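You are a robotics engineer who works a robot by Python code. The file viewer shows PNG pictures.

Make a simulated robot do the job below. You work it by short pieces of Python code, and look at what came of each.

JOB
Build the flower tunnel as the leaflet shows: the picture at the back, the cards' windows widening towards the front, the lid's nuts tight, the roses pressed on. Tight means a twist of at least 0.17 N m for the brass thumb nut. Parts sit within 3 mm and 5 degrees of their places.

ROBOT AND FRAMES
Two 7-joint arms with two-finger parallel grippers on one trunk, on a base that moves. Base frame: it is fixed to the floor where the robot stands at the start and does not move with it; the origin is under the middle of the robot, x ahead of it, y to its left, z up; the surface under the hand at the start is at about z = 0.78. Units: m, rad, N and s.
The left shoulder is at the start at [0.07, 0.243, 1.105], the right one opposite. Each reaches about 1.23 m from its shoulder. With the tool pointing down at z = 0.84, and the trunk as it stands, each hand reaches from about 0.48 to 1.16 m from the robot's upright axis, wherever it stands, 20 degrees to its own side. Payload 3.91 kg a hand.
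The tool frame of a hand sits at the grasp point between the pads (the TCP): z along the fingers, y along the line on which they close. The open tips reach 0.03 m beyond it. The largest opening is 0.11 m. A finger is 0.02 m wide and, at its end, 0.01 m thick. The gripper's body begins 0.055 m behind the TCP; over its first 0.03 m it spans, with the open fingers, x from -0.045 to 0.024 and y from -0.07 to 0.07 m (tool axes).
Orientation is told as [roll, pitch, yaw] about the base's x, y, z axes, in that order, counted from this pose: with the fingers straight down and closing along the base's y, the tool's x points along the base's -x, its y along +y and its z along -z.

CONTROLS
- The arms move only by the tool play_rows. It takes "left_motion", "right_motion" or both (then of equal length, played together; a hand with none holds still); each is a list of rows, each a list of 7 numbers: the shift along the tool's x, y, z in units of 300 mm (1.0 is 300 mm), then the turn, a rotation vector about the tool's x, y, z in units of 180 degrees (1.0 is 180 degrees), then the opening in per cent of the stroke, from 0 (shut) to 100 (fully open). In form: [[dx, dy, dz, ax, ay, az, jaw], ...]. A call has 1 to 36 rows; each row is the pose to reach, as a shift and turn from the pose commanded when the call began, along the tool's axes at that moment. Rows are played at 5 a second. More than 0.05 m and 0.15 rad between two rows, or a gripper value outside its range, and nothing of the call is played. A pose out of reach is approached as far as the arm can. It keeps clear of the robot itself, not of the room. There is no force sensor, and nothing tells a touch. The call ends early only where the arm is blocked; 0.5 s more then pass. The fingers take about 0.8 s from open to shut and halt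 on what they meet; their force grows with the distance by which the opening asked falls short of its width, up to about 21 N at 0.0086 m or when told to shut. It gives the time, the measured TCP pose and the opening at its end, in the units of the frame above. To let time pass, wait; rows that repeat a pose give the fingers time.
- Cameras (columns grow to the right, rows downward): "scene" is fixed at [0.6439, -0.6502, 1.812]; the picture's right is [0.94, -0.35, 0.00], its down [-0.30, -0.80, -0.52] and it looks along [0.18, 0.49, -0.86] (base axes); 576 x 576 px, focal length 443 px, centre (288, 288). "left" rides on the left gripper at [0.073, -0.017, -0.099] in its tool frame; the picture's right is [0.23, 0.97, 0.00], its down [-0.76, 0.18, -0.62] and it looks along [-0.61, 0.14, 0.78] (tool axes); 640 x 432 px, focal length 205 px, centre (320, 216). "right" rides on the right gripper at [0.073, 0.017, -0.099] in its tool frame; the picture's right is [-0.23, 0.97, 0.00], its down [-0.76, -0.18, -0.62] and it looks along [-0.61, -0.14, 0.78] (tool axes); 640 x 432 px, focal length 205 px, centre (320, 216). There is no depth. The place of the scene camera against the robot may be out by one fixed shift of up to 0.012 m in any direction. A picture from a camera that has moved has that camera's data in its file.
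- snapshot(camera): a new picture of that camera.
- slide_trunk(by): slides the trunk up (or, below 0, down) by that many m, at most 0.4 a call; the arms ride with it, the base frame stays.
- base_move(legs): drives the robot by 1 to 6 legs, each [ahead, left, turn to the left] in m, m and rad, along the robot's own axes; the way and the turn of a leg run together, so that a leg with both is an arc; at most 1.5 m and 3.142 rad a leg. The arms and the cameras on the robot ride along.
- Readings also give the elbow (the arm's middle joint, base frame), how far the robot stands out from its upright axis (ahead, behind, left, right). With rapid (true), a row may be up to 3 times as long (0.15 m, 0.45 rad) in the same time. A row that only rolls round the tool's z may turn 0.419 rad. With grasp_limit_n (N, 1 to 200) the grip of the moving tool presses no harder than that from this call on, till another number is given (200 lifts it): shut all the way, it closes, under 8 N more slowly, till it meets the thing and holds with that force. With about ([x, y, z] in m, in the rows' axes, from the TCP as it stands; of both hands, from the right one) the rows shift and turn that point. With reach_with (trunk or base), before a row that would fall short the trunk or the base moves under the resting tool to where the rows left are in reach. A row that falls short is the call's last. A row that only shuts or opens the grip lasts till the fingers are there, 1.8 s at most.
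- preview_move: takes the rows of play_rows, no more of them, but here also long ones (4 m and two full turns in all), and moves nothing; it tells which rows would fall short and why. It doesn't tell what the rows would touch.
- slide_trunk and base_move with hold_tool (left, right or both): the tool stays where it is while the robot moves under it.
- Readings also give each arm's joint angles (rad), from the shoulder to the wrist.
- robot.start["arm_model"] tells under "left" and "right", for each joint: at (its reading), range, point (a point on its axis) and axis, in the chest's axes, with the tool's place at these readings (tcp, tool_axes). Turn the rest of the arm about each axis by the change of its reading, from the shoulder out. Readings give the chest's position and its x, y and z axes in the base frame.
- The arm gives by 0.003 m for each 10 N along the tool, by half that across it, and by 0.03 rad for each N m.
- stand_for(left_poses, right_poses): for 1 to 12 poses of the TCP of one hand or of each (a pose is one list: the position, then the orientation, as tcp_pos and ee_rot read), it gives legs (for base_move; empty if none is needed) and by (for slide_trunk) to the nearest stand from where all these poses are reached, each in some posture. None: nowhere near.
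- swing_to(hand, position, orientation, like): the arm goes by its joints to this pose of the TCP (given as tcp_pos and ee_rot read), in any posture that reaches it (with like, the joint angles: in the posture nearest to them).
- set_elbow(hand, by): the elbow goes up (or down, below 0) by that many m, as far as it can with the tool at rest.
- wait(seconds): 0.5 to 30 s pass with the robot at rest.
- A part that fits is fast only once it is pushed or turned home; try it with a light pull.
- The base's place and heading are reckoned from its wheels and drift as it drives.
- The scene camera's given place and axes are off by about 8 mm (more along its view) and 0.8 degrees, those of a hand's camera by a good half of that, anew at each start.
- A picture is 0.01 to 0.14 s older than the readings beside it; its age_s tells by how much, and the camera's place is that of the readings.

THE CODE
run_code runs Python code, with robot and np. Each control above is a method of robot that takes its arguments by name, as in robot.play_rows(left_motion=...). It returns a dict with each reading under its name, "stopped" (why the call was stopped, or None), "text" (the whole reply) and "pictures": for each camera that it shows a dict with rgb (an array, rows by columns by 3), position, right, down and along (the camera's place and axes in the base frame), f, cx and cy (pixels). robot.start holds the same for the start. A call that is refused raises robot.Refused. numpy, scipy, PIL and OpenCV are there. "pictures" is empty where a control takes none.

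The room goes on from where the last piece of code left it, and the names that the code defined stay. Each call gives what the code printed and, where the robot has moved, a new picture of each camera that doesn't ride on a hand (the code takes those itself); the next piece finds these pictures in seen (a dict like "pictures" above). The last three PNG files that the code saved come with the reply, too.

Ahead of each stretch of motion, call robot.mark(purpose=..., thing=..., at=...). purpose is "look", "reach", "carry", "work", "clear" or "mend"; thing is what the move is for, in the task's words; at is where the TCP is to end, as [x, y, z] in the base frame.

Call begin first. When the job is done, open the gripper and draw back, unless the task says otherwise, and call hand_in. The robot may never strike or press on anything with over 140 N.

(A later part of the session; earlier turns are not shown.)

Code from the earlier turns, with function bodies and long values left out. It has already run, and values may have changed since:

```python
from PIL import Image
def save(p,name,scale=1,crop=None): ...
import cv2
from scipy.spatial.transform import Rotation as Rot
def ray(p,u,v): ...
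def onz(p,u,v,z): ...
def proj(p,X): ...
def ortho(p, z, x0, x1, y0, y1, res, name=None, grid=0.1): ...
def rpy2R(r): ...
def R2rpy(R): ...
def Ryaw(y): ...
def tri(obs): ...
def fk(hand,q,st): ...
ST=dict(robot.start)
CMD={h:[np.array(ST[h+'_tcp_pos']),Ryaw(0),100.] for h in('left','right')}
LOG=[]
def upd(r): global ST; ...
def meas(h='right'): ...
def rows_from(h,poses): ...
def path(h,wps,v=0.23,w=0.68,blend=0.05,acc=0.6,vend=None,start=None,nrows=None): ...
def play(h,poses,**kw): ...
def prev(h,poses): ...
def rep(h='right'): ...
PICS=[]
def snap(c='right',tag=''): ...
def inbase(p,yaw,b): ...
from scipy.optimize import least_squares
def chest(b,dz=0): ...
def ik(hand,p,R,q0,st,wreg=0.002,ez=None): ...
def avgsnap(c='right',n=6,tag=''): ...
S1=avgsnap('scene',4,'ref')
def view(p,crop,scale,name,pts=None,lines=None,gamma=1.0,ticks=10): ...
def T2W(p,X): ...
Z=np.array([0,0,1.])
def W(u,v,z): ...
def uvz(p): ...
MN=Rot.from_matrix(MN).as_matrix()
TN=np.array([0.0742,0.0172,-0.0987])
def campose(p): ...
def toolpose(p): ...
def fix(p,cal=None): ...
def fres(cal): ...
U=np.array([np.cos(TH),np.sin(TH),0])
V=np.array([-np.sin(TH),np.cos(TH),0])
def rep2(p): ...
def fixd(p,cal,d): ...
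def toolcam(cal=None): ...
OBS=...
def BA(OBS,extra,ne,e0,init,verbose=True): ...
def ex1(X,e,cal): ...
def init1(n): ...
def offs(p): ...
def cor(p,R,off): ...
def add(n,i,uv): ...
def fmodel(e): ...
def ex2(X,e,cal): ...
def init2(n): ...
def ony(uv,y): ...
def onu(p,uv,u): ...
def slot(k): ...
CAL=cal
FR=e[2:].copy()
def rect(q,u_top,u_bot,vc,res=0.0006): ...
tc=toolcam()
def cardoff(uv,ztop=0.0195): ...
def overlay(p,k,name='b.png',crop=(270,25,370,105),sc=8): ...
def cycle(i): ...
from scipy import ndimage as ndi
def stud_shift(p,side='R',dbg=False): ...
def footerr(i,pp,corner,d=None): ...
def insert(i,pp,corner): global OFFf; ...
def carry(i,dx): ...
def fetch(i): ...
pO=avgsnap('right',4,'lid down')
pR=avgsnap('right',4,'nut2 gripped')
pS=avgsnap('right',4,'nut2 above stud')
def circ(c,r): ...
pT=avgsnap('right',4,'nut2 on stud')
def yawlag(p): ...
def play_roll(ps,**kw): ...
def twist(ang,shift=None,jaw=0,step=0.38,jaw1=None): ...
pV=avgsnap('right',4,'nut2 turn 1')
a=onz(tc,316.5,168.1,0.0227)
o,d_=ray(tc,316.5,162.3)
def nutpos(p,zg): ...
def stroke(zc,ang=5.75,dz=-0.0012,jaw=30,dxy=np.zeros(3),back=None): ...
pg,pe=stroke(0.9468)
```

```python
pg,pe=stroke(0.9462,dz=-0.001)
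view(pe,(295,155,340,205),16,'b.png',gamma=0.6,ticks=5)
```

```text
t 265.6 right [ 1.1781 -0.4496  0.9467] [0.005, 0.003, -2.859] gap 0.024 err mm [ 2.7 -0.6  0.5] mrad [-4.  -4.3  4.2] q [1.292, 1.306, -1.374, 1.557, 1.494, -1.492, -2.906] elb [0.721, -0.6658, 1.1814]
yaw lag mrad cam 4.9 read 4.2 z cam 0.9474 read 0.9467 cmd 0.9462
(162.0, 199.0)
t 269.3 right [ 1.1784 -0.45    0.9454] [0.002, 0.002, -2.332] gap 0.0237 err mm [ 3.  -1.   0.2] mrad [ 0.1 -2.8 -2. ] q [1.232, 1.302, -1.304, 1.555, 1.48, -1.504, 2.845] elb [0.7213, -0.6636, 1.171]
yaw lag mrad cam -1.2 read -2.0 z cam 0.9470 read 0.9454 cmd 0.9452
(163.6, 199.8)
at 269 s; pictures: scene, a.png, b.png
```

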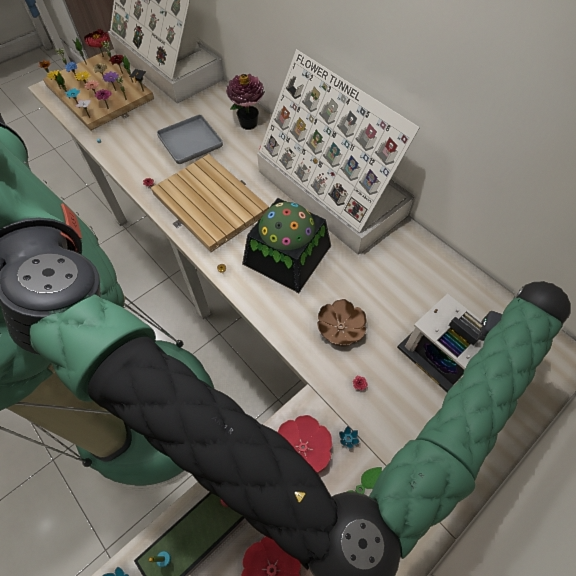

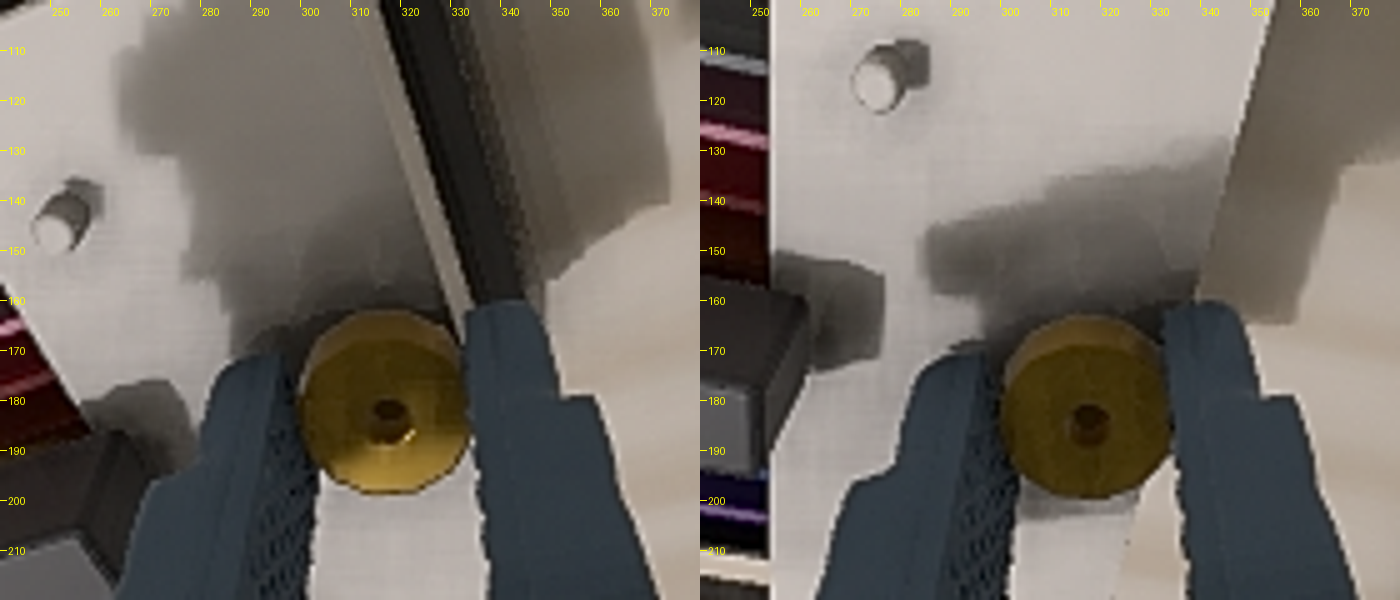

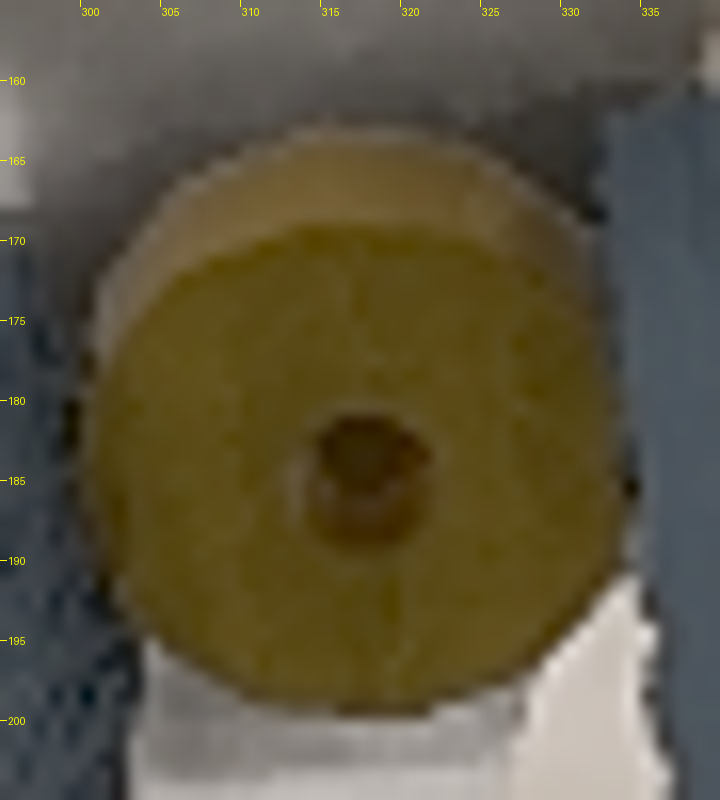

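```python
def nut_outline(p,zt=0.0227,dbg=False):
    a=np.asarray(p['rgb'],np.float32);sat=(a[...,0]-a[...,2])/(a[...,0]+10);lum=a[...,2]
    y0,y1=nutpos(p,0);c=onz(tc,317.5+(y1-199)*0.2,y1-14.5,zt)
    th=np.radians(np.arange(130,232,2.0));rs=np.arange(0.009,0.015,0.0001);P=[]
    for t in th:
        X=c+rs[:,None]*np.array([np.cos(t),np.sin(t),0]);uv=proj(tc,X)-0.5
        s=ndi.map_coordinates(lum,[uv[:,1],uv[:,0]],order=3);g=np.gradient(ndi.gaussian_filter1d(s,2));k=np.argmax(g)
        P.append(X[k][:2])
    P=np.array(P);return P,c
def polyfit(p,N,zt=0.0227):
    P,c=nut_outline(p,zt);best=[]
    for ph in np.linspace(0,2*np.pi/N,24,endpoint=False):
        def f(x):
            d=P-x[:2];t=np.arctan2(d[:,1],d[:,0]);u=(t-ph+np.pi/N)%(2*np.pi/N)-np.pi/N
            return (np.linalg.norm(d,axis=1)*np.cos(u)-x[2])*1e3
        s=least_squares(f,np.r_[c[:2],0.012],loss='soft_l1',f_scale=0.1,x_scale=1e-3);best.append((s.cost,np.degrees(ph),s.x))
    best.sort(key=lambda b:b[0]);return best[0][0],best[-1][0],best[0][1],best[0][2]
nutpics=[p for p in PICS if p['id']>=pR['id'] and p['cam']=='right']
for p_ in nutpics:
    print(p_['id'],p_['tag'].ljust(16),'gap',p_['gap'],'yaw',round(np.degrees(R2rpy(toolpose(p_)[1])[2]),1),[(N,)+tuple(np.round(polyfit(p_,N)[:3],2)) for N in(12,16)])
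ims=[view(p_,(296,158,340,204),6,None,gamma=0.6,ticks=0) for p_ in nutpics[3:]]
o=Image.new('RGB',(264*5,276*2))
for i,im in enumerate(ims[:10]): o.paste(im,(264*(i//2),276*(i%2)))
o.save('a.png')
```

```text
63 nut2 gripped     gap 0.0221 yaw 111.9 [(12, np.float64(0.43), np.float64(0.85), np.float64(18.75)), (16, np.float64(0.55), np.float64(0.62), np.float64(10.31))]
64 nut2 above stud  gap 0.0221 yaw -164.1 [(12, np.float64(0.23), np.float64(0.82), np.float64(20.0)), (16, np.float64(0.41), np.float64(0.5), np.float64(8.44))]
65 nut2 on stud     gap 0.0221 yaw -164.2 [(12, np.float64(0.24), np.float64(0.75), np.float64(20.0)), (16, np.float64(0.36), np.float64(0.46), np.float64(8.44))]
66 nut2 on thread   gap 0.0221 yaw -164.2 [(12, np.float64(0.24), np.float64(0.82), np.float64(20.0)), (16, np.float64(0.42), np.float64(0.5), np.float64(8.44))]
67 nut2 turn 1      gap 0.0221 yaw -133.2 [(12, np.float64(0.23), np.float64(0.8), np.float64(20.0)), (16, np.float64(0.4), np.float64(0.48), np.float64(6.56))]
68 regrip           gap 0.0238 yaw -163.9 [(12, np.float64(0.2), np.float64(0.8), np.float64(21.25)), (16, np.float64(0.37), np.float64(0.54), np.float64(2.81))]
69 stroke end       gap 0.0225 yaw -133.5 [(12, np.float64(0.19), np.float64(0.67), np.float64(10.0)), (16, np.float64(0.32), np.float64(0.4), np.float64(15.94))]
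70 regrip           gap 0.0237 yaw -163.6 [(12, np.float64(0.29), np.float64(0.91), np.float64(7.5)), (16, np.float64(0.49), np.float64(0.57), np.float64(2.81))]
71 stroke end       gap 0.0224 yaw -133.6 [(12, np.float64(0.6), np.float64(1.32), np.float64(23.75)), (16, np.float64(0.91), np.float64(0.96), np.float64(9.37))]
72 regrip           gap 0.0238 yaw -163.8 [(12, np.float64(0.18), np.float64(0.71), np.float64(23.75)), (16, np.float64(0.29), np.float64(0.47), np.float64(7.5))]
73 stroke end       gap 0.0225 yaw -133.4 [(12, np.float64(0.45), np.float64(0.82), np.float64(7.5)), (16, np.float64(0.51), np.float64(0.57), np.float64(14.06))]
74 regrip           gap 0.024 yaw -163.8 [(12, np.float64(0.16), np.float64(0.72), np.float64(11.25)), (16, np.float64(0.33), np.float64(0.44), np.float64(17.81))]
75 stroke end       gap 0.0237 yaw -133.6 [(12, np.float64(0.49), np.float64(1.06), np.float64(20.0)), (16, np.float64(0.64), np.float64(0.74), np.float64(13.12))]
at 269 s; pictures: a.png
```

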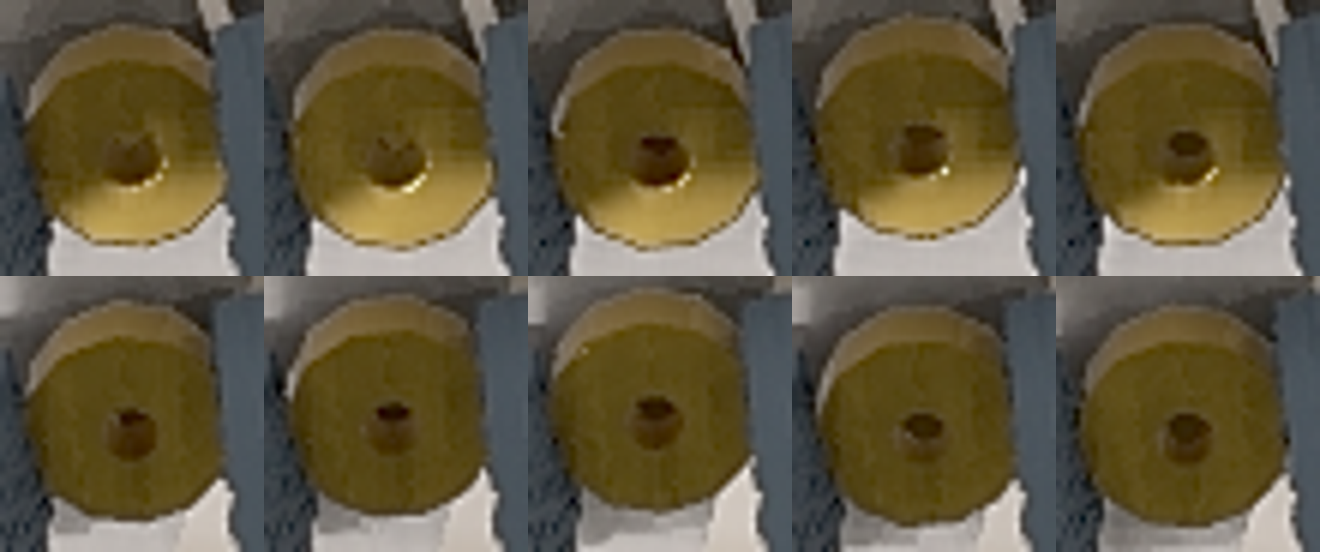

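```python
def regrip(back,zc=None,jaw=30,dxy=np.zeros(3)):
    p0,Rc,_=CMD['right'];sh=dxy+((zc-p0[2])*Z if zc else 0)
    ps=twist(back,shift=sh,jaw=jaw,step=0.41)
    play_roll([(p0,Rc,jaw)]+ps+[(ps[-1][0],ps[-1][1],0)])
    return state('regrip')
def state(tag):
    p=avgsnap('right',2,tag);f=polyfit(p,12)
    print(tag,'t',ST['time_s'],'gap',ST['right_finger_gap'],'q7',ST['right_joint angles'][6],'cmd yaw %.1f'%np.degrees(R2rpy(CMD['right'][1])[2]),'phase %.1f (%.2f/%.2f)'%(f[2],f[0],f[1]),nutpos(p,0),'xy err',(uvz(meas()[0]-CMD['right'][0])*1e3).round(1)[:2],end=' | ');yawlag(p);return p
def turn(ang,dz=0,tag='turn'):
    p0,Rc,_=CMD['right']
    if abs(ang)<0.3: ps=[(p0+dz*Z,Rot.from_rotvec([0,0,ang*t]).as_matrix()@Rc,0) for t in(0.5,1)]
    else: ps=twist(ang,shift=dz*Z,step=0.40)
    play_roll(ps);return state(tag)
robot.mark(purpose='work',thing='tighten the right brass thumb nut',at=[float(x) for x in meas()[0]])
p1=regrip(np.radians(120),zc=0.9455)
p2=turn(np.radians(-12))
a=view(p1,(240,100,380,220),5,None,gamma=0.7);b=view(p2,(240,100,380,220),5,None,gamma=0.7)
o=Image.new('RGB',(a.width*2,a.height));o.paste(a,(0,0));o.paste(b,(a.width,0));o.save('a.png')
```

```text
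regrip t 272.0 gap 0.0226 q7 0.744 cmd yaw -13.5 phase 13.8 (0.57/0.88) (162.9, 199.1) xy err [ 2.4 -2.3] | yaw lag mrad cam 6.8 read 4.6 z cam 0.9468 read 0.9464 cmd 0.9455
turn t 272.8 gap 0.0237 q7 0.951 cmd yaw -25.5 phase 10.0 (1.11/1.45) (162.7, 199.4) xy err [ 2.5 -2.4] | yaw lag mrad cam 7.7 read 6.0 z cam 0.9470 read 0.9461 cmd 0.9455
at 273 s; pictures: scene, a.png
```

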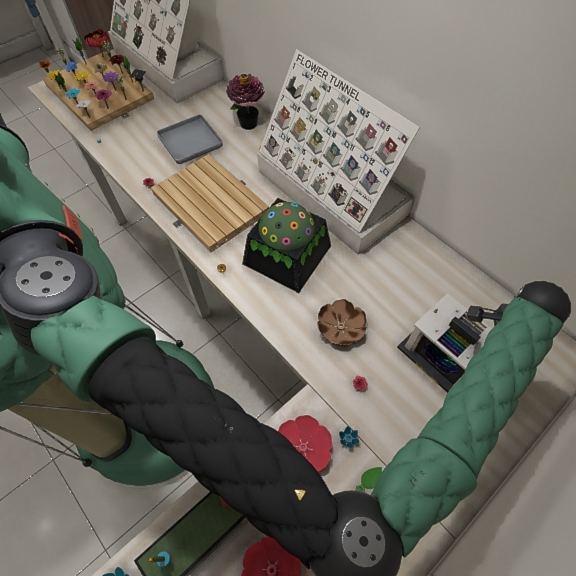

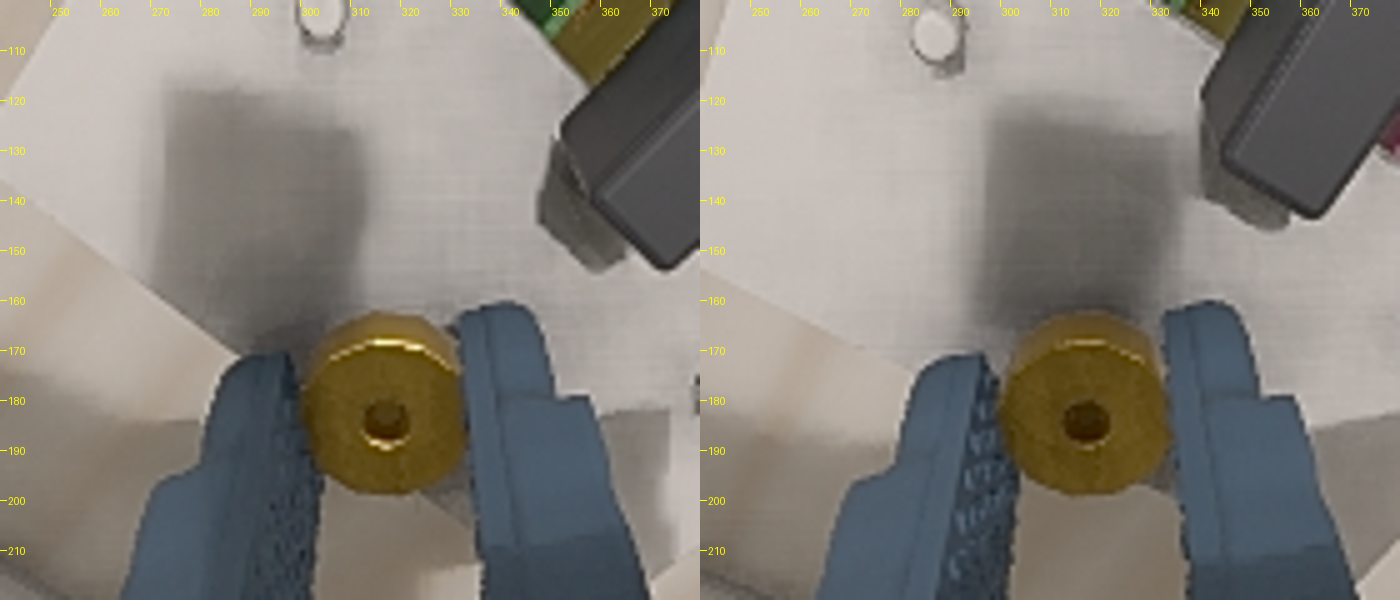

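```python
def give(s_):
    t,Rf,_=fk('right',s_['right_joint angles'],s_);Rm=rpy2R(s_['right_ee_rot']);return Rot.from_matrix(Rm@Rf.T).as_rotvec()[2]*1e3
for s_ in LOG[-20:]: print(s_['time_s'],s_['right_finger_gap'],s_['right_joint angles'][6],round(give(s_),1))
view(p2,(150,0,470,240),4,'a.png',gamma=0.9);view(PICS[75],(150,0,470,240),4,'b.png',gamma=0.9)
```

```text
217.5 0.0135 -1.295 0.1
218.7 0.0135 -1.293 1.2
219.6 0.0263 -1.293 0.4
222.3 0.0395 -1.607 0.7
224.4 0.0221 -1.637 2.2
228.9 0.0221 -2.897 1.0
230.2 0.0221 -2.901 2.0
231.1 0.0221 -2.901 0.6
234.9 0.0221 2.838 -0.3
235.5 0.0337 2.84 -0.2
239.8 0.0238 -2.906 2.2
243.6 0.0225 2.843 0.1
248.4 0.0237 -2.909 -0.1
252.1 0.0224 2.845 0.8
257.0 0.0238 -2.906 1.9
260.6 0.0225 2.841 0.4
265.6 0.024 -2.906 0.8
269.3 0.0237 2.845 -1.3
272.0 0.0226 0.744 0.8
272.8 0.0237 0.951 -0.4
at 273 s; pictures: a.png, b.png
```

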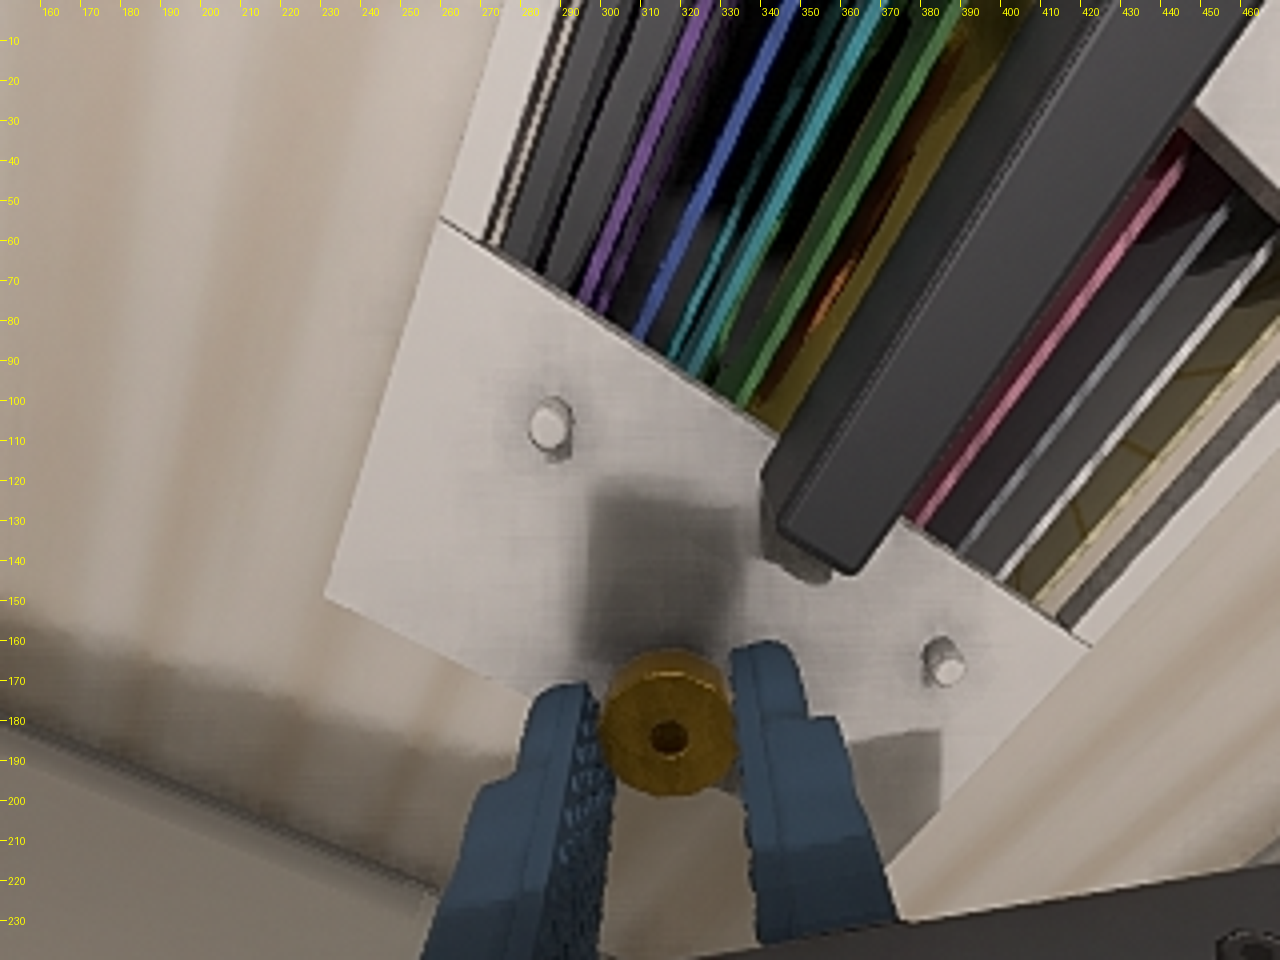

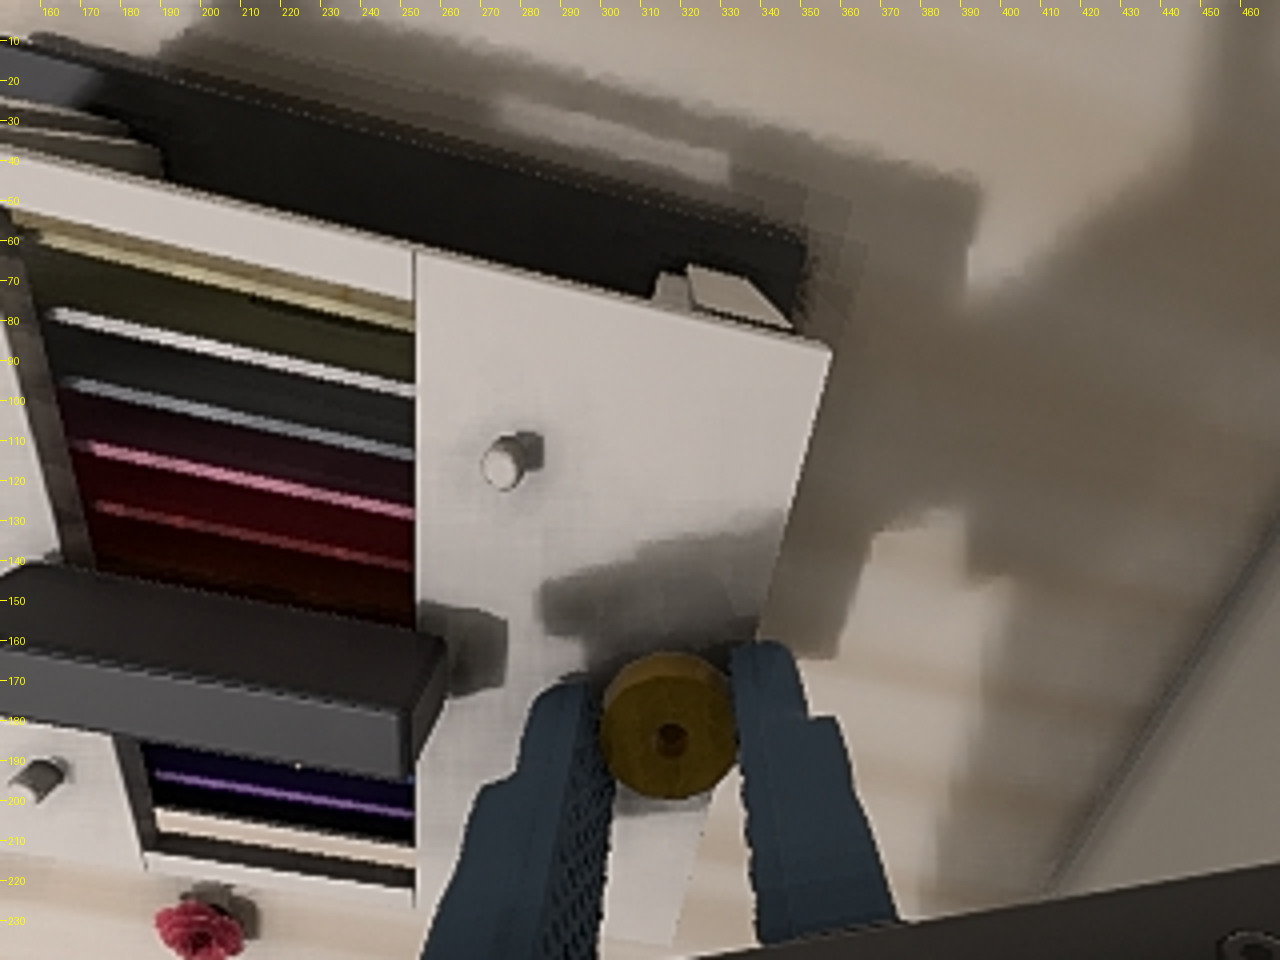

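```python
told=TN+CAL['t'];Rold=Rot.from_rotvec(CAL['r']).as_matrix()@MN
dd=np.array([p['R'].T@(p['position']-p['tcp']) for p in PICS if p['cam']=='right']);TN=dd.mean(0)
dr=np.array([Rot.from_matrix(p['R'].T@campose(p)@MN.T).as_rotvec() for p in PICS if p['cam']=='right']);MN=Rot.from_rotvec(dr.mean(0)).as_matrix()@MN
CAL={'t':told-TN,'r':Rot.from_matrix(Rold@MN.T).as_rotvec()}
_toolpose_cam=lambda p:(np.array(p['position'])-(campose(p)@MN.T)@TN,campose(p)@MN.T)
def toolpose(p):
    t,R=_toolpose_cam(p)
    return (t+p['tcp'])/2,Rot.from_rotvec(Rot.from_matrix(p['R']@R.T).as_rotvec()*0.45).as_matrix()@R
LO={p2['id']:dict(pFR=(287.4,106.6),pBR=(386.0,167.5),cFR=(231.0,149.0),sFR=(260.0,54.2),sBR=(422.7,161.8),nutR=(317.2,184.3)),
75:dict(pBR=(275.5,117.2),cBR=(357.9,87.7),sBR=(253.6,62.5),sFR=(253.4,226.3),pFL=(155.7,197.3),nutR=(317.8,185.2)),
pS['id']:dict(pBR=(262.8,133.0),pBL=(174.3,166.5),pFL=(227.0,228.0),sBR=(232.4,105.7),sBL=(172.2,131.5),sFL=(250.8,234),cBL=(118,154.3),cFL=(209,245.8),Lst=(173.7,210.2)),
pO['id']:dict(pBR=(243.3,132.0),pFR=(363.2,101.3),pFL=(373,213.3),sBR=(226.5,156),sFR=(399.8,114.5),sFL=(399.3,190.2),sBL=(258,216.5),cBR=(171,53.8),Rst=(280.2,50.0))}
for i,o in LO.items():
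    for n,uv in o.items(): add(n,i,uv)
def lmodel(e):
    u0,v0,ph,zt,Lu,Lv,Sv,pu,pv,hp=e
    def P(a,b,z): return W(u0+a*np.cos(ph)-b*np.sin(ph),v0+a*np.sin(ph)+b*np.cos(ph),z)
    M={}
    for sn,s in(('R',-1),('L',1)):
        for fn,f in(('B',1),('F',-1)):
            M['c'+fn+sn]=P(f*Lu,s*Lv,zt);M['s'+fn+sn]=P(f*Lu,s*Sv,zt);M['p'+fn+sn]=P(f*pu,s*pv,zt+hp)
    return M
el0=[0.9296,-0.7758,0.005,0.9115,0.06,0.086,0.028,0.037,0.042,0.01]
def ex3(X,e,cal):
    M=lmodel(e[15:]);return np.concatenate([ex2(X,e[:15],cal)]+[(X[k]-M[k])/0.0001 for k in M if k in X])
M0=dict(fmodel(FR),**lmodel(el0));M0['nutR']=M0['Rst']+0.002*Z
np.set_printoptions(suppress=True,linewidth=150)
cal,e,D,X=BA(OBS,ex3,25,[0.9,0.13]+list(FR)+el0,init2)
for k in('nutR','Rst','Lst','nut2','bFR','bBR'): print(k,uvz(X[k]).round(4))
print(TN+cal['t'],told)
```

```text
cost 196.6 n 230 t [-4.1  0.1 -3.3] +- [0.4 0.3 0.5] r [-0.5 -5.4 -0.3] +- [1.7 2.  2.3] fw [-0.0408  0.0009] 
e [ 0.8987  0.13    0.9304 -0.7765  0.0054  0.9057  0.0591  0.0802  0.0681  0.0592  0.0633  0.009   0.0738  0.0167 -0.0007  0.9293 -0.7765  0.0054
  0.9123  0.0595  0.0857  0.0279  0.0368  0.0419  0.0074] +- [0.0013 0.0007 0.0003 0.0004 0.0026 0.001  0.0003 0.0004 0.0003 0.0003 0.0003 0.     0.0003 0.0006 0.0005 0.0003 0.0004 0.0026 0.0008 0.0003 0.0005
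 0.0002 0.0002 0.0003 0.0003]
finger res [-0.3  0.1  0.6  0.  -0.1 -0.2 -0.1 -0.4  0.2 -0.2  0.1  0.6 -0.1  0.5]
 view 2 [ 0.4 -0.8  0.4] [-0.3  0.3  0.3]
 view 4 [ 0.5 -0.   0. ] [ 0.1 -0.1 -0.7]
 view 5 [-0.5  0.  -0. ] [0.  0.2 0.2]
 view 7 [-0.2  0.4 -0.1] [ 1.   0.2 -1.3]
 view 9 [0.3 0.2 0.2] [-0.5 -0.   0.6]
 view 60 [ 0.2 -0.4  0. ] [-0.4 -0.4  0.1]
 view 64 [ 0.3 -0.4 -0.3] [ 0.2  0.1 -0.2]
 view 75 [-1.   0.2 -0.1] [-0.2  0.3  0.7]
 view 77 [ 0.   0.8 -0.1] [ 0.2 -0.  -0.4]
nutR [ 0.9305 -0.8506  0.9256]
Rst [ 0.9307 -0.8503  0.9224]
Lst [ 0.93   -0.7026  0.9224]
nut2 [ 1.1144 -0.8487  0.7956]
bFR [ 0.8617 -0.8701  0.794 ]
bBR [ 1.0002 -0.8698  0.7919]
[ 0.06966595  0.0178212  -0.10232736] [ 0.06923676  0.0177705  -0.10192921]
at 273 s; pictures: none, as the robot has not moved
```

```python
CAL=cal;FR=e[2:15].copy();LID=e[15:].copy();DV=D;tc=toolcam()
def relpose(pa,pb,zT,box=(-0.03,0.09,-0.09,0.09)):
    """rigid in-plane motion of the lid between two pictures, in tool axes"""
    res=0.0005;xs=np.arange(box[0],box[1],res);ys=np.arange(box[2],box[3],res);Xg,Yg=np.meshgrid(xs,ys,indexing='ij')
    uv=proj(tc,np.stack([Xg,Yg,np.full_like(Xg,zT)],-1)).astype(np.float32)-0.5
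    ims=[cv2.remap(np.asarray(p['rgb'],np.float32).mean(2),uv[...,0],uv[...,1],cv2.INTER_CUBIC) for p in(pa,pb)]
    m=((uv[...,1]>3)&(uv[...,1]<222)&~((uv[...,0]>262)&(uv[...,0]<385)&(uv[...,1]>112))).astype(np.uint8)
    ims=[cv2.GaussianBlur(i,(0,0),1)-cv2.GaussianBlur(i,(0,0),5) for i in ims]
    cc,Wm=cv2.findTransformECC(ims[0],ims[1],np.eye(2,3,dtype=np.float32),cv2.MOTION_EUCLIDEAN,(3,200,1e-7),m,1)
    return cc,np.arctan2(Wm[1,0],Wm[0,0])*1e3
robot.mark(purpose='clear',thing='right brass thumb nut',at=[float(x) for x in meas()[0]+0.06*Z])
play_roll([(CMD['right'][0],CMD['right'][1],30)]);p3=state('released')
print('spring back',relpose(p2,p3,0.034))
view(p3,(240,100,400,220),7,'a.png',gamma=0.8)
for n,p_,uv in[('nut1 start',None,None)]: pass
qS=fixd(pS,CAL,DV[pS['id']]);print('nut1 from pS',uvz(onz(qS,124,300,0.792)).round(4));view(pS,(105,285,145,315),20,'b.png',ticks=5)
```

```text
released t 273.6 gap 0.0327 q7 0.962 cmd yaw -25.5 phase 12.5 (0.97/1.41) (163.7, 200.5) xy err [ 1.8 -1.6] | yaw lag mrad cam -1.1 read -1.0 z cam 0.9456 read 0.9456 cmd 0.9455
spring back (0.9581472605220971, np.float32(9.440498))
nut1 from pS [ 0.6763 -0.214   0.792 ]
at 274 s; pictures: scene, a.png, b.png
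```

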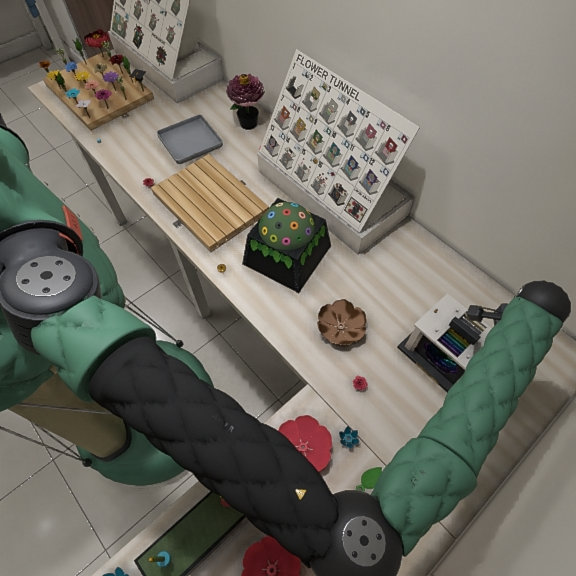

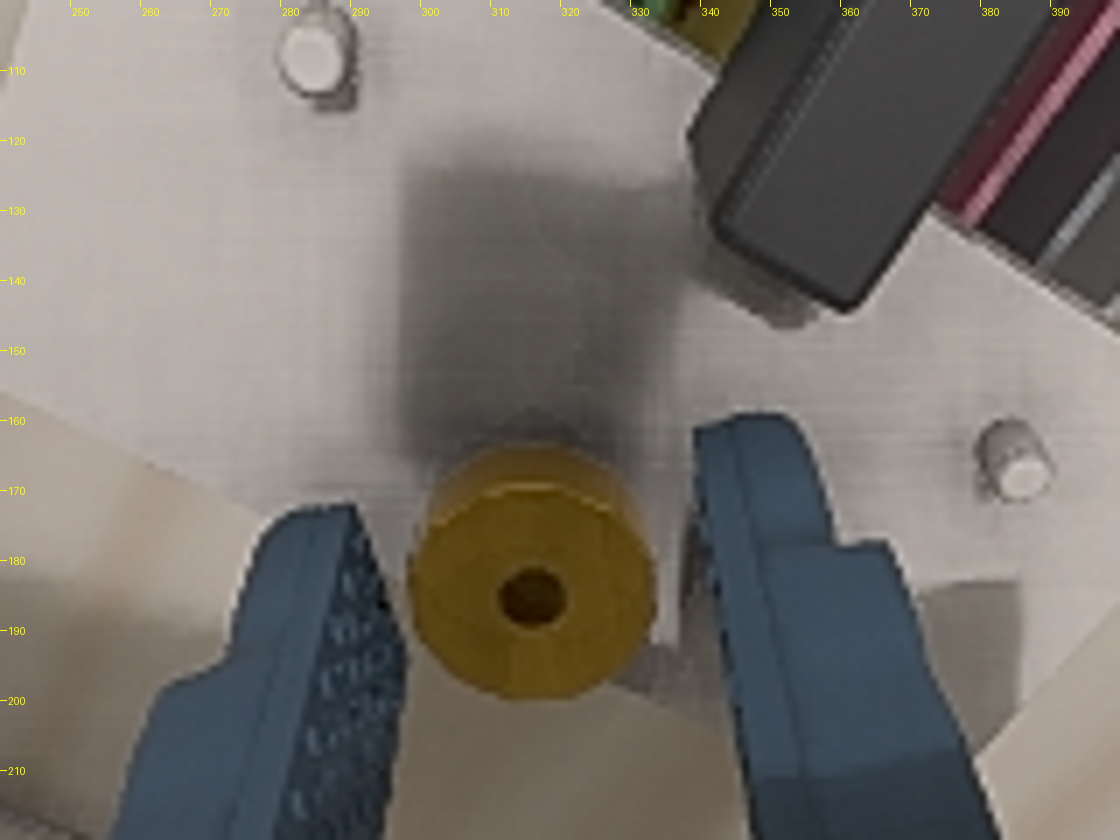

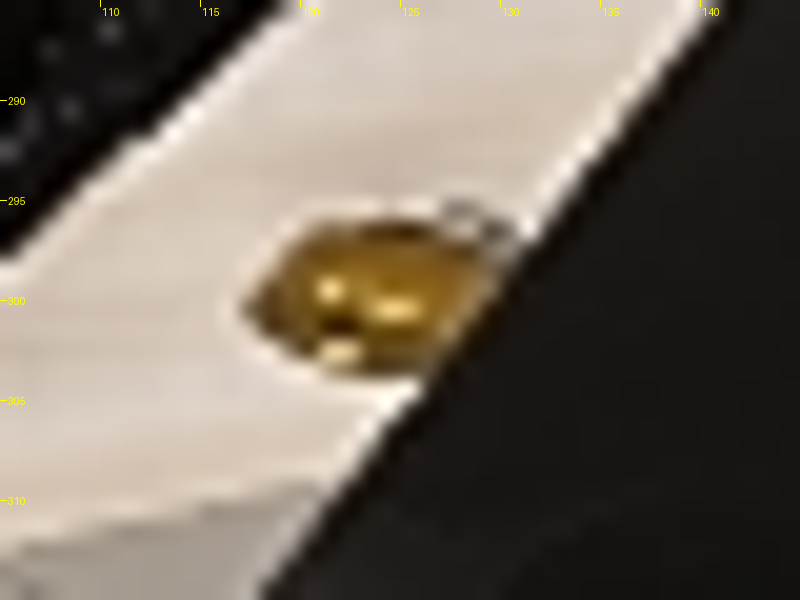

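```python
c0=CMD['right'][0];Rn=Ryaw(0.15)
g=W(0.675,-0.208,0.885);p=g-0.001*U+0.001*V
robot.mark(purpose='reach',thing='second brass thumb nut',at=[float(x) for x in W(0.675,-0.208,0.814)])
ps=path('right',[(np.r_[c0[:2],1.02],None,30),(np.r_[p[:2],1.02],Rn,36),(p+0.03*Z,Rn,36,0.16),(p,Rn,36,0.07)],blend=[0.035,0.07,0])
pe_=ps+[(np.r_[p[:2],0.85],Rn,36),(np.r_[p[:2],0.813],Rn,36)]
t_=prev('right',pe_);print(len(ps),t_);assert 'every row' in t_
r=play('right',ps);rep()
pW=avgsnap('right',4,'above nut1');rep2(pW);save(pW,'r.png',1.5);view(pW,(270,100,360,190),9,'b.png',gamma=0.9)
```

```text
24 every row is in reach
t 278.6 right [0.7357 0.0215 1.0167] [-0.007, 0.0, 0.111] gap 0.0388 err mm [ 32.7 -32.9 131.7] mrad [ -6.9  -0.9 -39. ] q [1.367, 0.777, -1.393, 2.52, 1.511, -1.714, 1.885] elb [0.9041, -0.4485, 1.1429]
cam-derived tcp uvz [ 0.6922 -0.2504  1.0168] cmd [ 0.674 -0.207  0.885] read [ 0.6924 -0.2496  1.0167] rot vs RC (u,v,z) mrad [   -5.9    -4.4 -1832.7] read [   -6.4    -4.9 -1835. ]
at 279 s; pictures: scene, r.png, b.png
```

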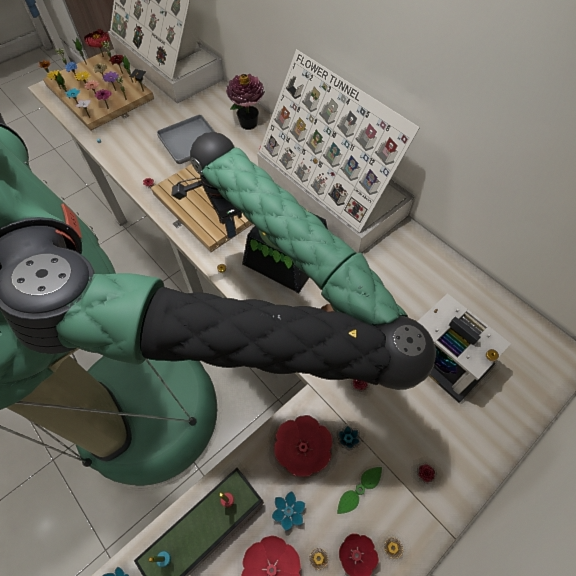

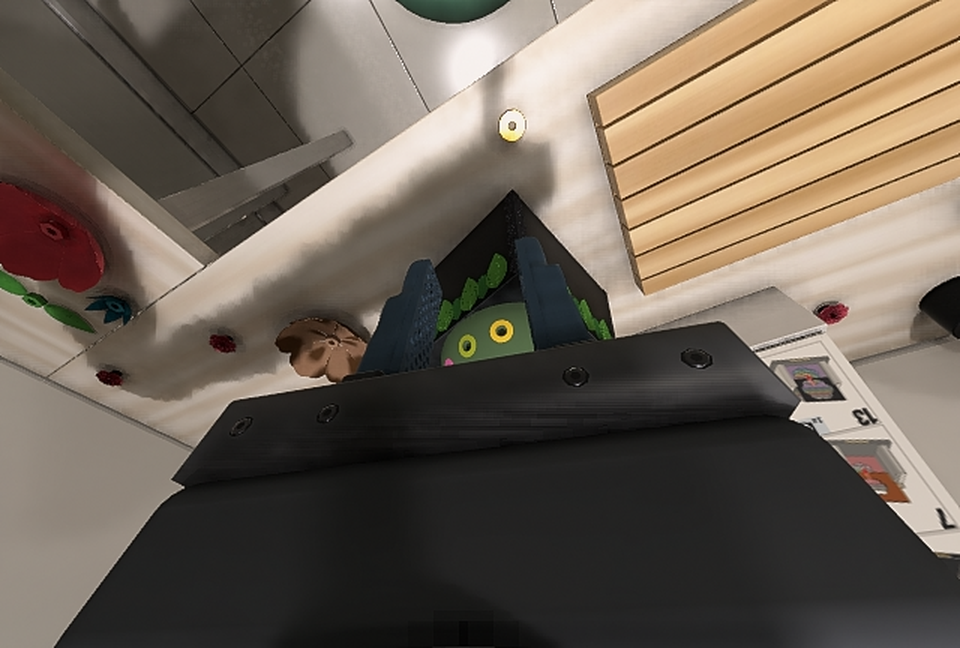

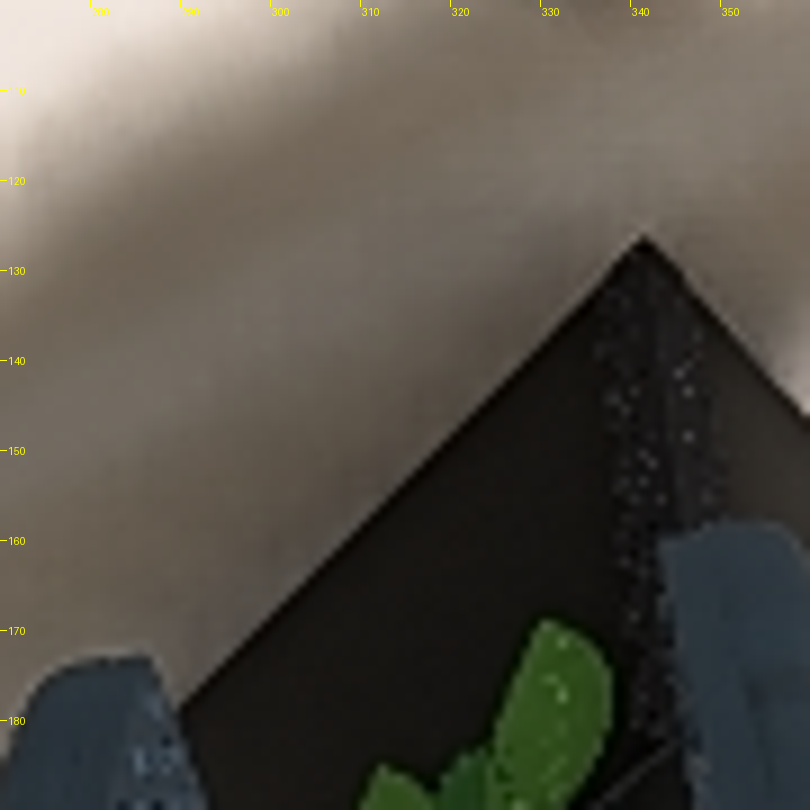

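```python
print(ST['text'])
qW=fix(pW);view(pW,(325,68,357,100),20,'a.png',ticks=5)
print(uvz(onz(qW,341.3,83.7,0.792)).round(4),'pot corner',uvz(onz(qW,341.3,126,0.781)).round(4))
for k in(14,15,16,17,18,19): print(k+1,uvz(ps[k][0]).round(4),R2rpy(ps[k][1])[2].round(3))
```

```text
time_s: 278.6
left_tcp_pos: [0.3894, 0.7564, 1.2105]
left_ee_rot: [-0.005, 0.003, 0.971]
left_finger_gap: 0.1101
left_joint angles: [1.445, 2.138, -1.096, 2.194, -1.292, 1.822, -2.334]
left_elbow: [-0.0868, 0.6397, 1.2697]
right_tcp_pos: [0.7357, 0.0215, 1.0167]
right_ee_rot: [-0.007, 0.0, 0.111]
right_finger_gap: 0.0388
right_joint angles: [1.367, 0.777, -1.393, 2.52, 1.511, -1.714, 1.885]
right_elbow: [0.9041, -0.4485, 1.1429]
right hand out of reach, approached as far as the arm can: row 17 (row 17: joint 4 at its end (1 is at the shoulder); short by 0.011 m and 0.017 rad)
right joints allow a turn about the tool's z of: [1.047, -4.887]
trunk travel left (down, up): [-0.666, 0.274]
robot x, y, heading: [0.2913, -0.0041, 0.272]
stands out: [0.562, 0.271, 0.804, 0.677]
chest position: [0.2906, 0.0035, 1.2178]
chest axes: [[0.9637, 0.2671, -0.0043], [-0.2671, 0.9637, -0.0027], [0.0035, 0.0038, 1.0]]
[ 0.6733 -0.207   0.792 ] pot corner [ 0.7258 -0.2298  0.781 ]
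15 [ 0.7189 -0.3199  1.02  ] 0.045
16 [ 0.7023 -0.2782  1.02  ] 0.084
17 [ 0.6865 -0.2384  1.018 ] 0.123
18 [ 0.678  -0.2171  1.0045] 0.15
19 [ 0.6745 -0.2082  0.9828] 0.15
20 [ 0.674  -0.207   0.9529] 0.15
at 279 s; pictures: a.png
```

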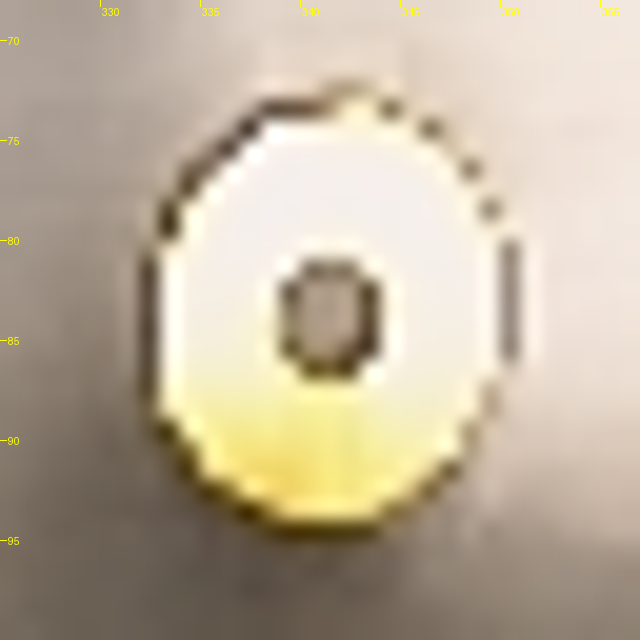

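```python
print(robot.preview_move(right_motion=[[0,0,0,0,0,0,36]])['text'])
for z in(0.88,0.9,0.92): print(z,uvz(onz(qW,345,182,z)).round(3),uvz(onz(S1,247.5,238,z)).round(3))
CMD['right']=[meas()[0]-0.001*U+0.001*V,Ryaw(0.111),36.]
g=W(0.6733,-0.207,0.875);p=g-0.001*U+0.001*V;c0=CMD['right'][0]
ps=path('right',[(c0-0.04*Z-0.003*U,None,36),(np.r_[p[:2],0.92],Rn,36,0.15),(p,Rn,36,0.08)],blend=[0.02,0.02])
t_=prev('right',ps);print(t_);assert 'every row' in t_
r=play('right',ps);rep();print([l for l in r['text'].split('\n') if 'reach' in l])
pX=avgsnap('right',4,'above nut1');rep2(pX);save(pX,'r.png',1.5);view(pX,(270,110,360,200),9,'b.png',gamma=0.9)
```

```text
every row is in reach
0.88 [ 0.764 -0.25   0.88 ] [ 0.76  -0.234  0.88 ]
0.9 [ 0.753 -0.247  0.9  ] [ 0.751 -0.247  0.9  ]
0.92 [ 0.742 -0.244  0.92 ] [ 0.743 -0.26   0.92 ]
every row is in reach
t 280.6 right [0.7017 0.0546 0.8747] [-0.006, 0.001, 0.152] gap 0.0388 err mm [ 0.7 -0.1 -0.3] mrad [-6.1  0.1  2. ] q [1.166, 0.684, -1.597, 2.463, 1.154, -1.641, 1.885] elb [0.8931, -0.4091, 1.0492]
[]
cam-derived tcp uvz [ 0.6737 -0.2069  0.8745] cmd [ 0.6723 -0.206   0.875 ] read [ 0.6729 -0.2064  0.8747] rot vs RC (u,v,z) mrad [   -6.1    -2.9 -1792.4] read [   -6.1    -3.4 -1794. ]
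at 281 s; pictures: scene, r.png, b.png
```

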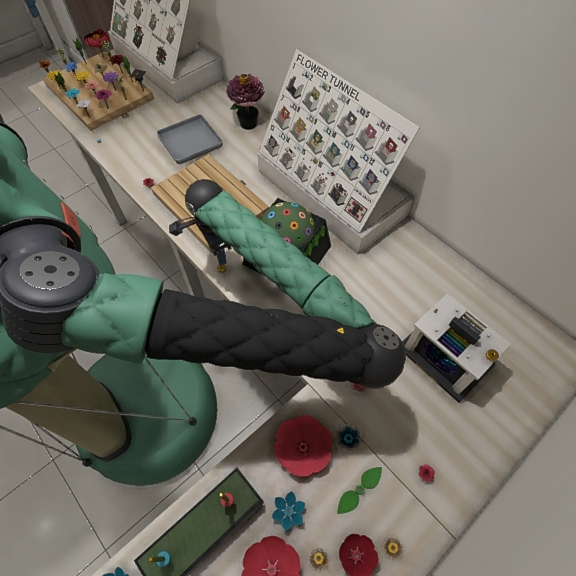

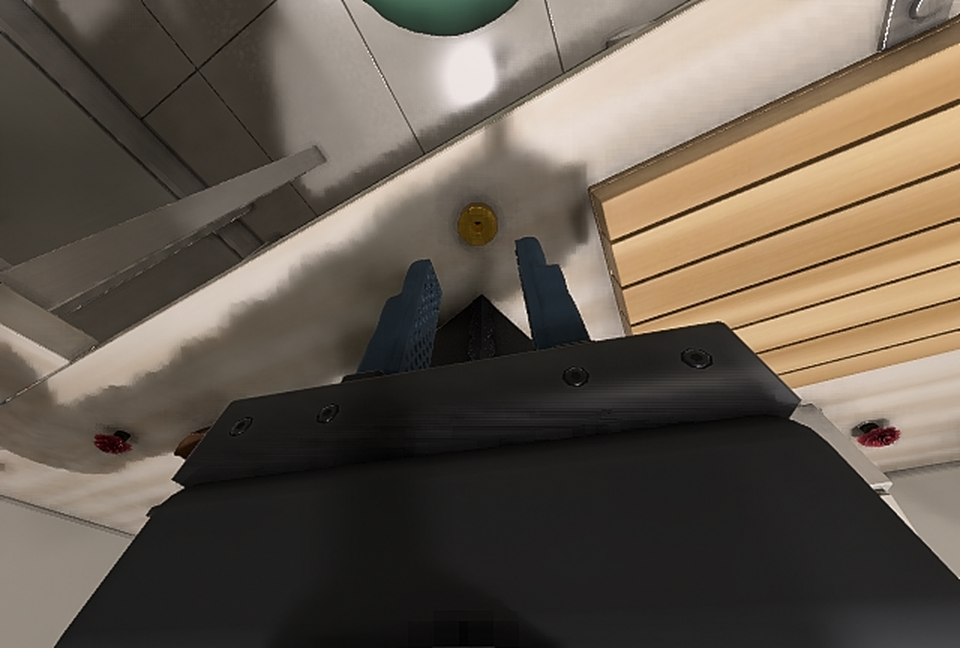

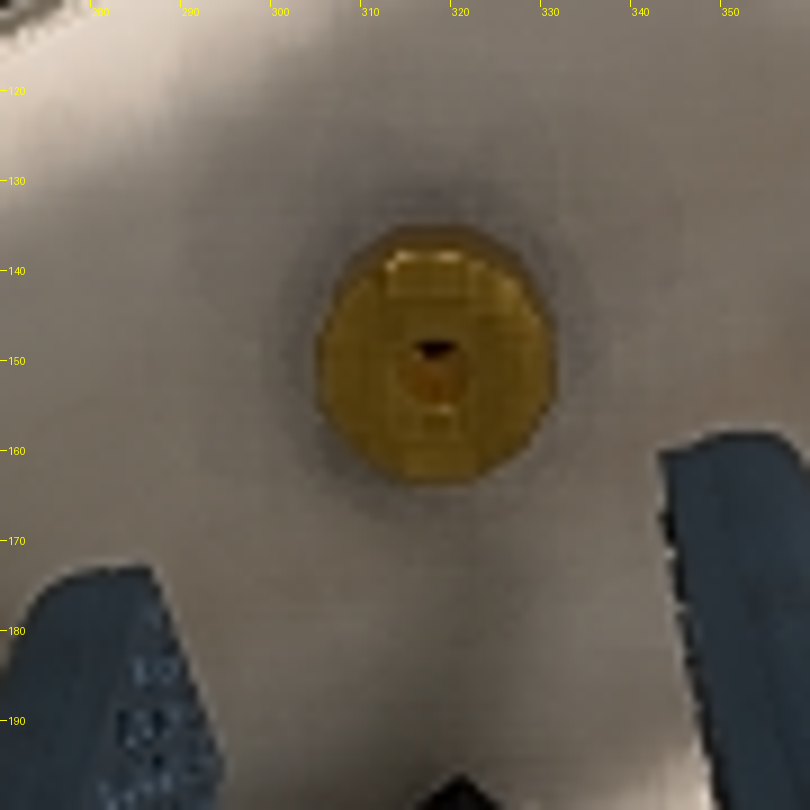

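```python
qX=fix(pX);X_,res=tri([(qW,341.3,83.8),(qX,318.3,151.3)]);print(uvz(X_).round(4),res)
n1=onz(qX,318.3,151.3,0.793);d=n1-qX['tcp'];d[2]=0;print((uvz(d)*1e3).round(1))
c0=CMD['right'][0];R=Rot.from_rotvec([0.003,0,0]).as_matrix()@CMD['right'][1]
p=c0+d;p[2]=0.8148
ps=path('right',[(p+0.02*Z,R,33,0.12),(p,R,31,0.04)],blend=0)+[(p,R,0)]
r=play('right',ps);rep()
pY=avgsnap('right',4,'nut1 gripped');rep2(pY);view(pY,(270,140,360,230),8,'b.png',gamma=0.8);print(nutpos(pY,0))
```

```text
[ 0.6732 -0.207   0.794 ] [array([0.1, 0. ]), array([-0.1, -0. ])]
[-0.1 -0.1  0. ]
t 282.7 right [0.7036 0.0514 0.815 ] [-0.006, 0.003, 0.152] gap 0.0239 err mm [ 2.6 -3.2  0.2] mrad [-9.4  2.1  2. ] q [1.108, 0.695, -1.665, 2.416, 1.044, -1.585, 1.852] elb [0.8808, -0.4155, 1.0221]
cam-derived tcp uvz [ 0.673  -0.2102  0.8154] cmd [ 0.6722 -0.2061  0.8148] read [ 0.6735 -0.21    0.815 ] rot vs RC (u,v,z) mrad [   -7.     -1.5 -1792.6] read [   -7.5    -1.6 -1794. ]
(162.0, 198.9)
at 283 s; pictures: scene, b.png
```

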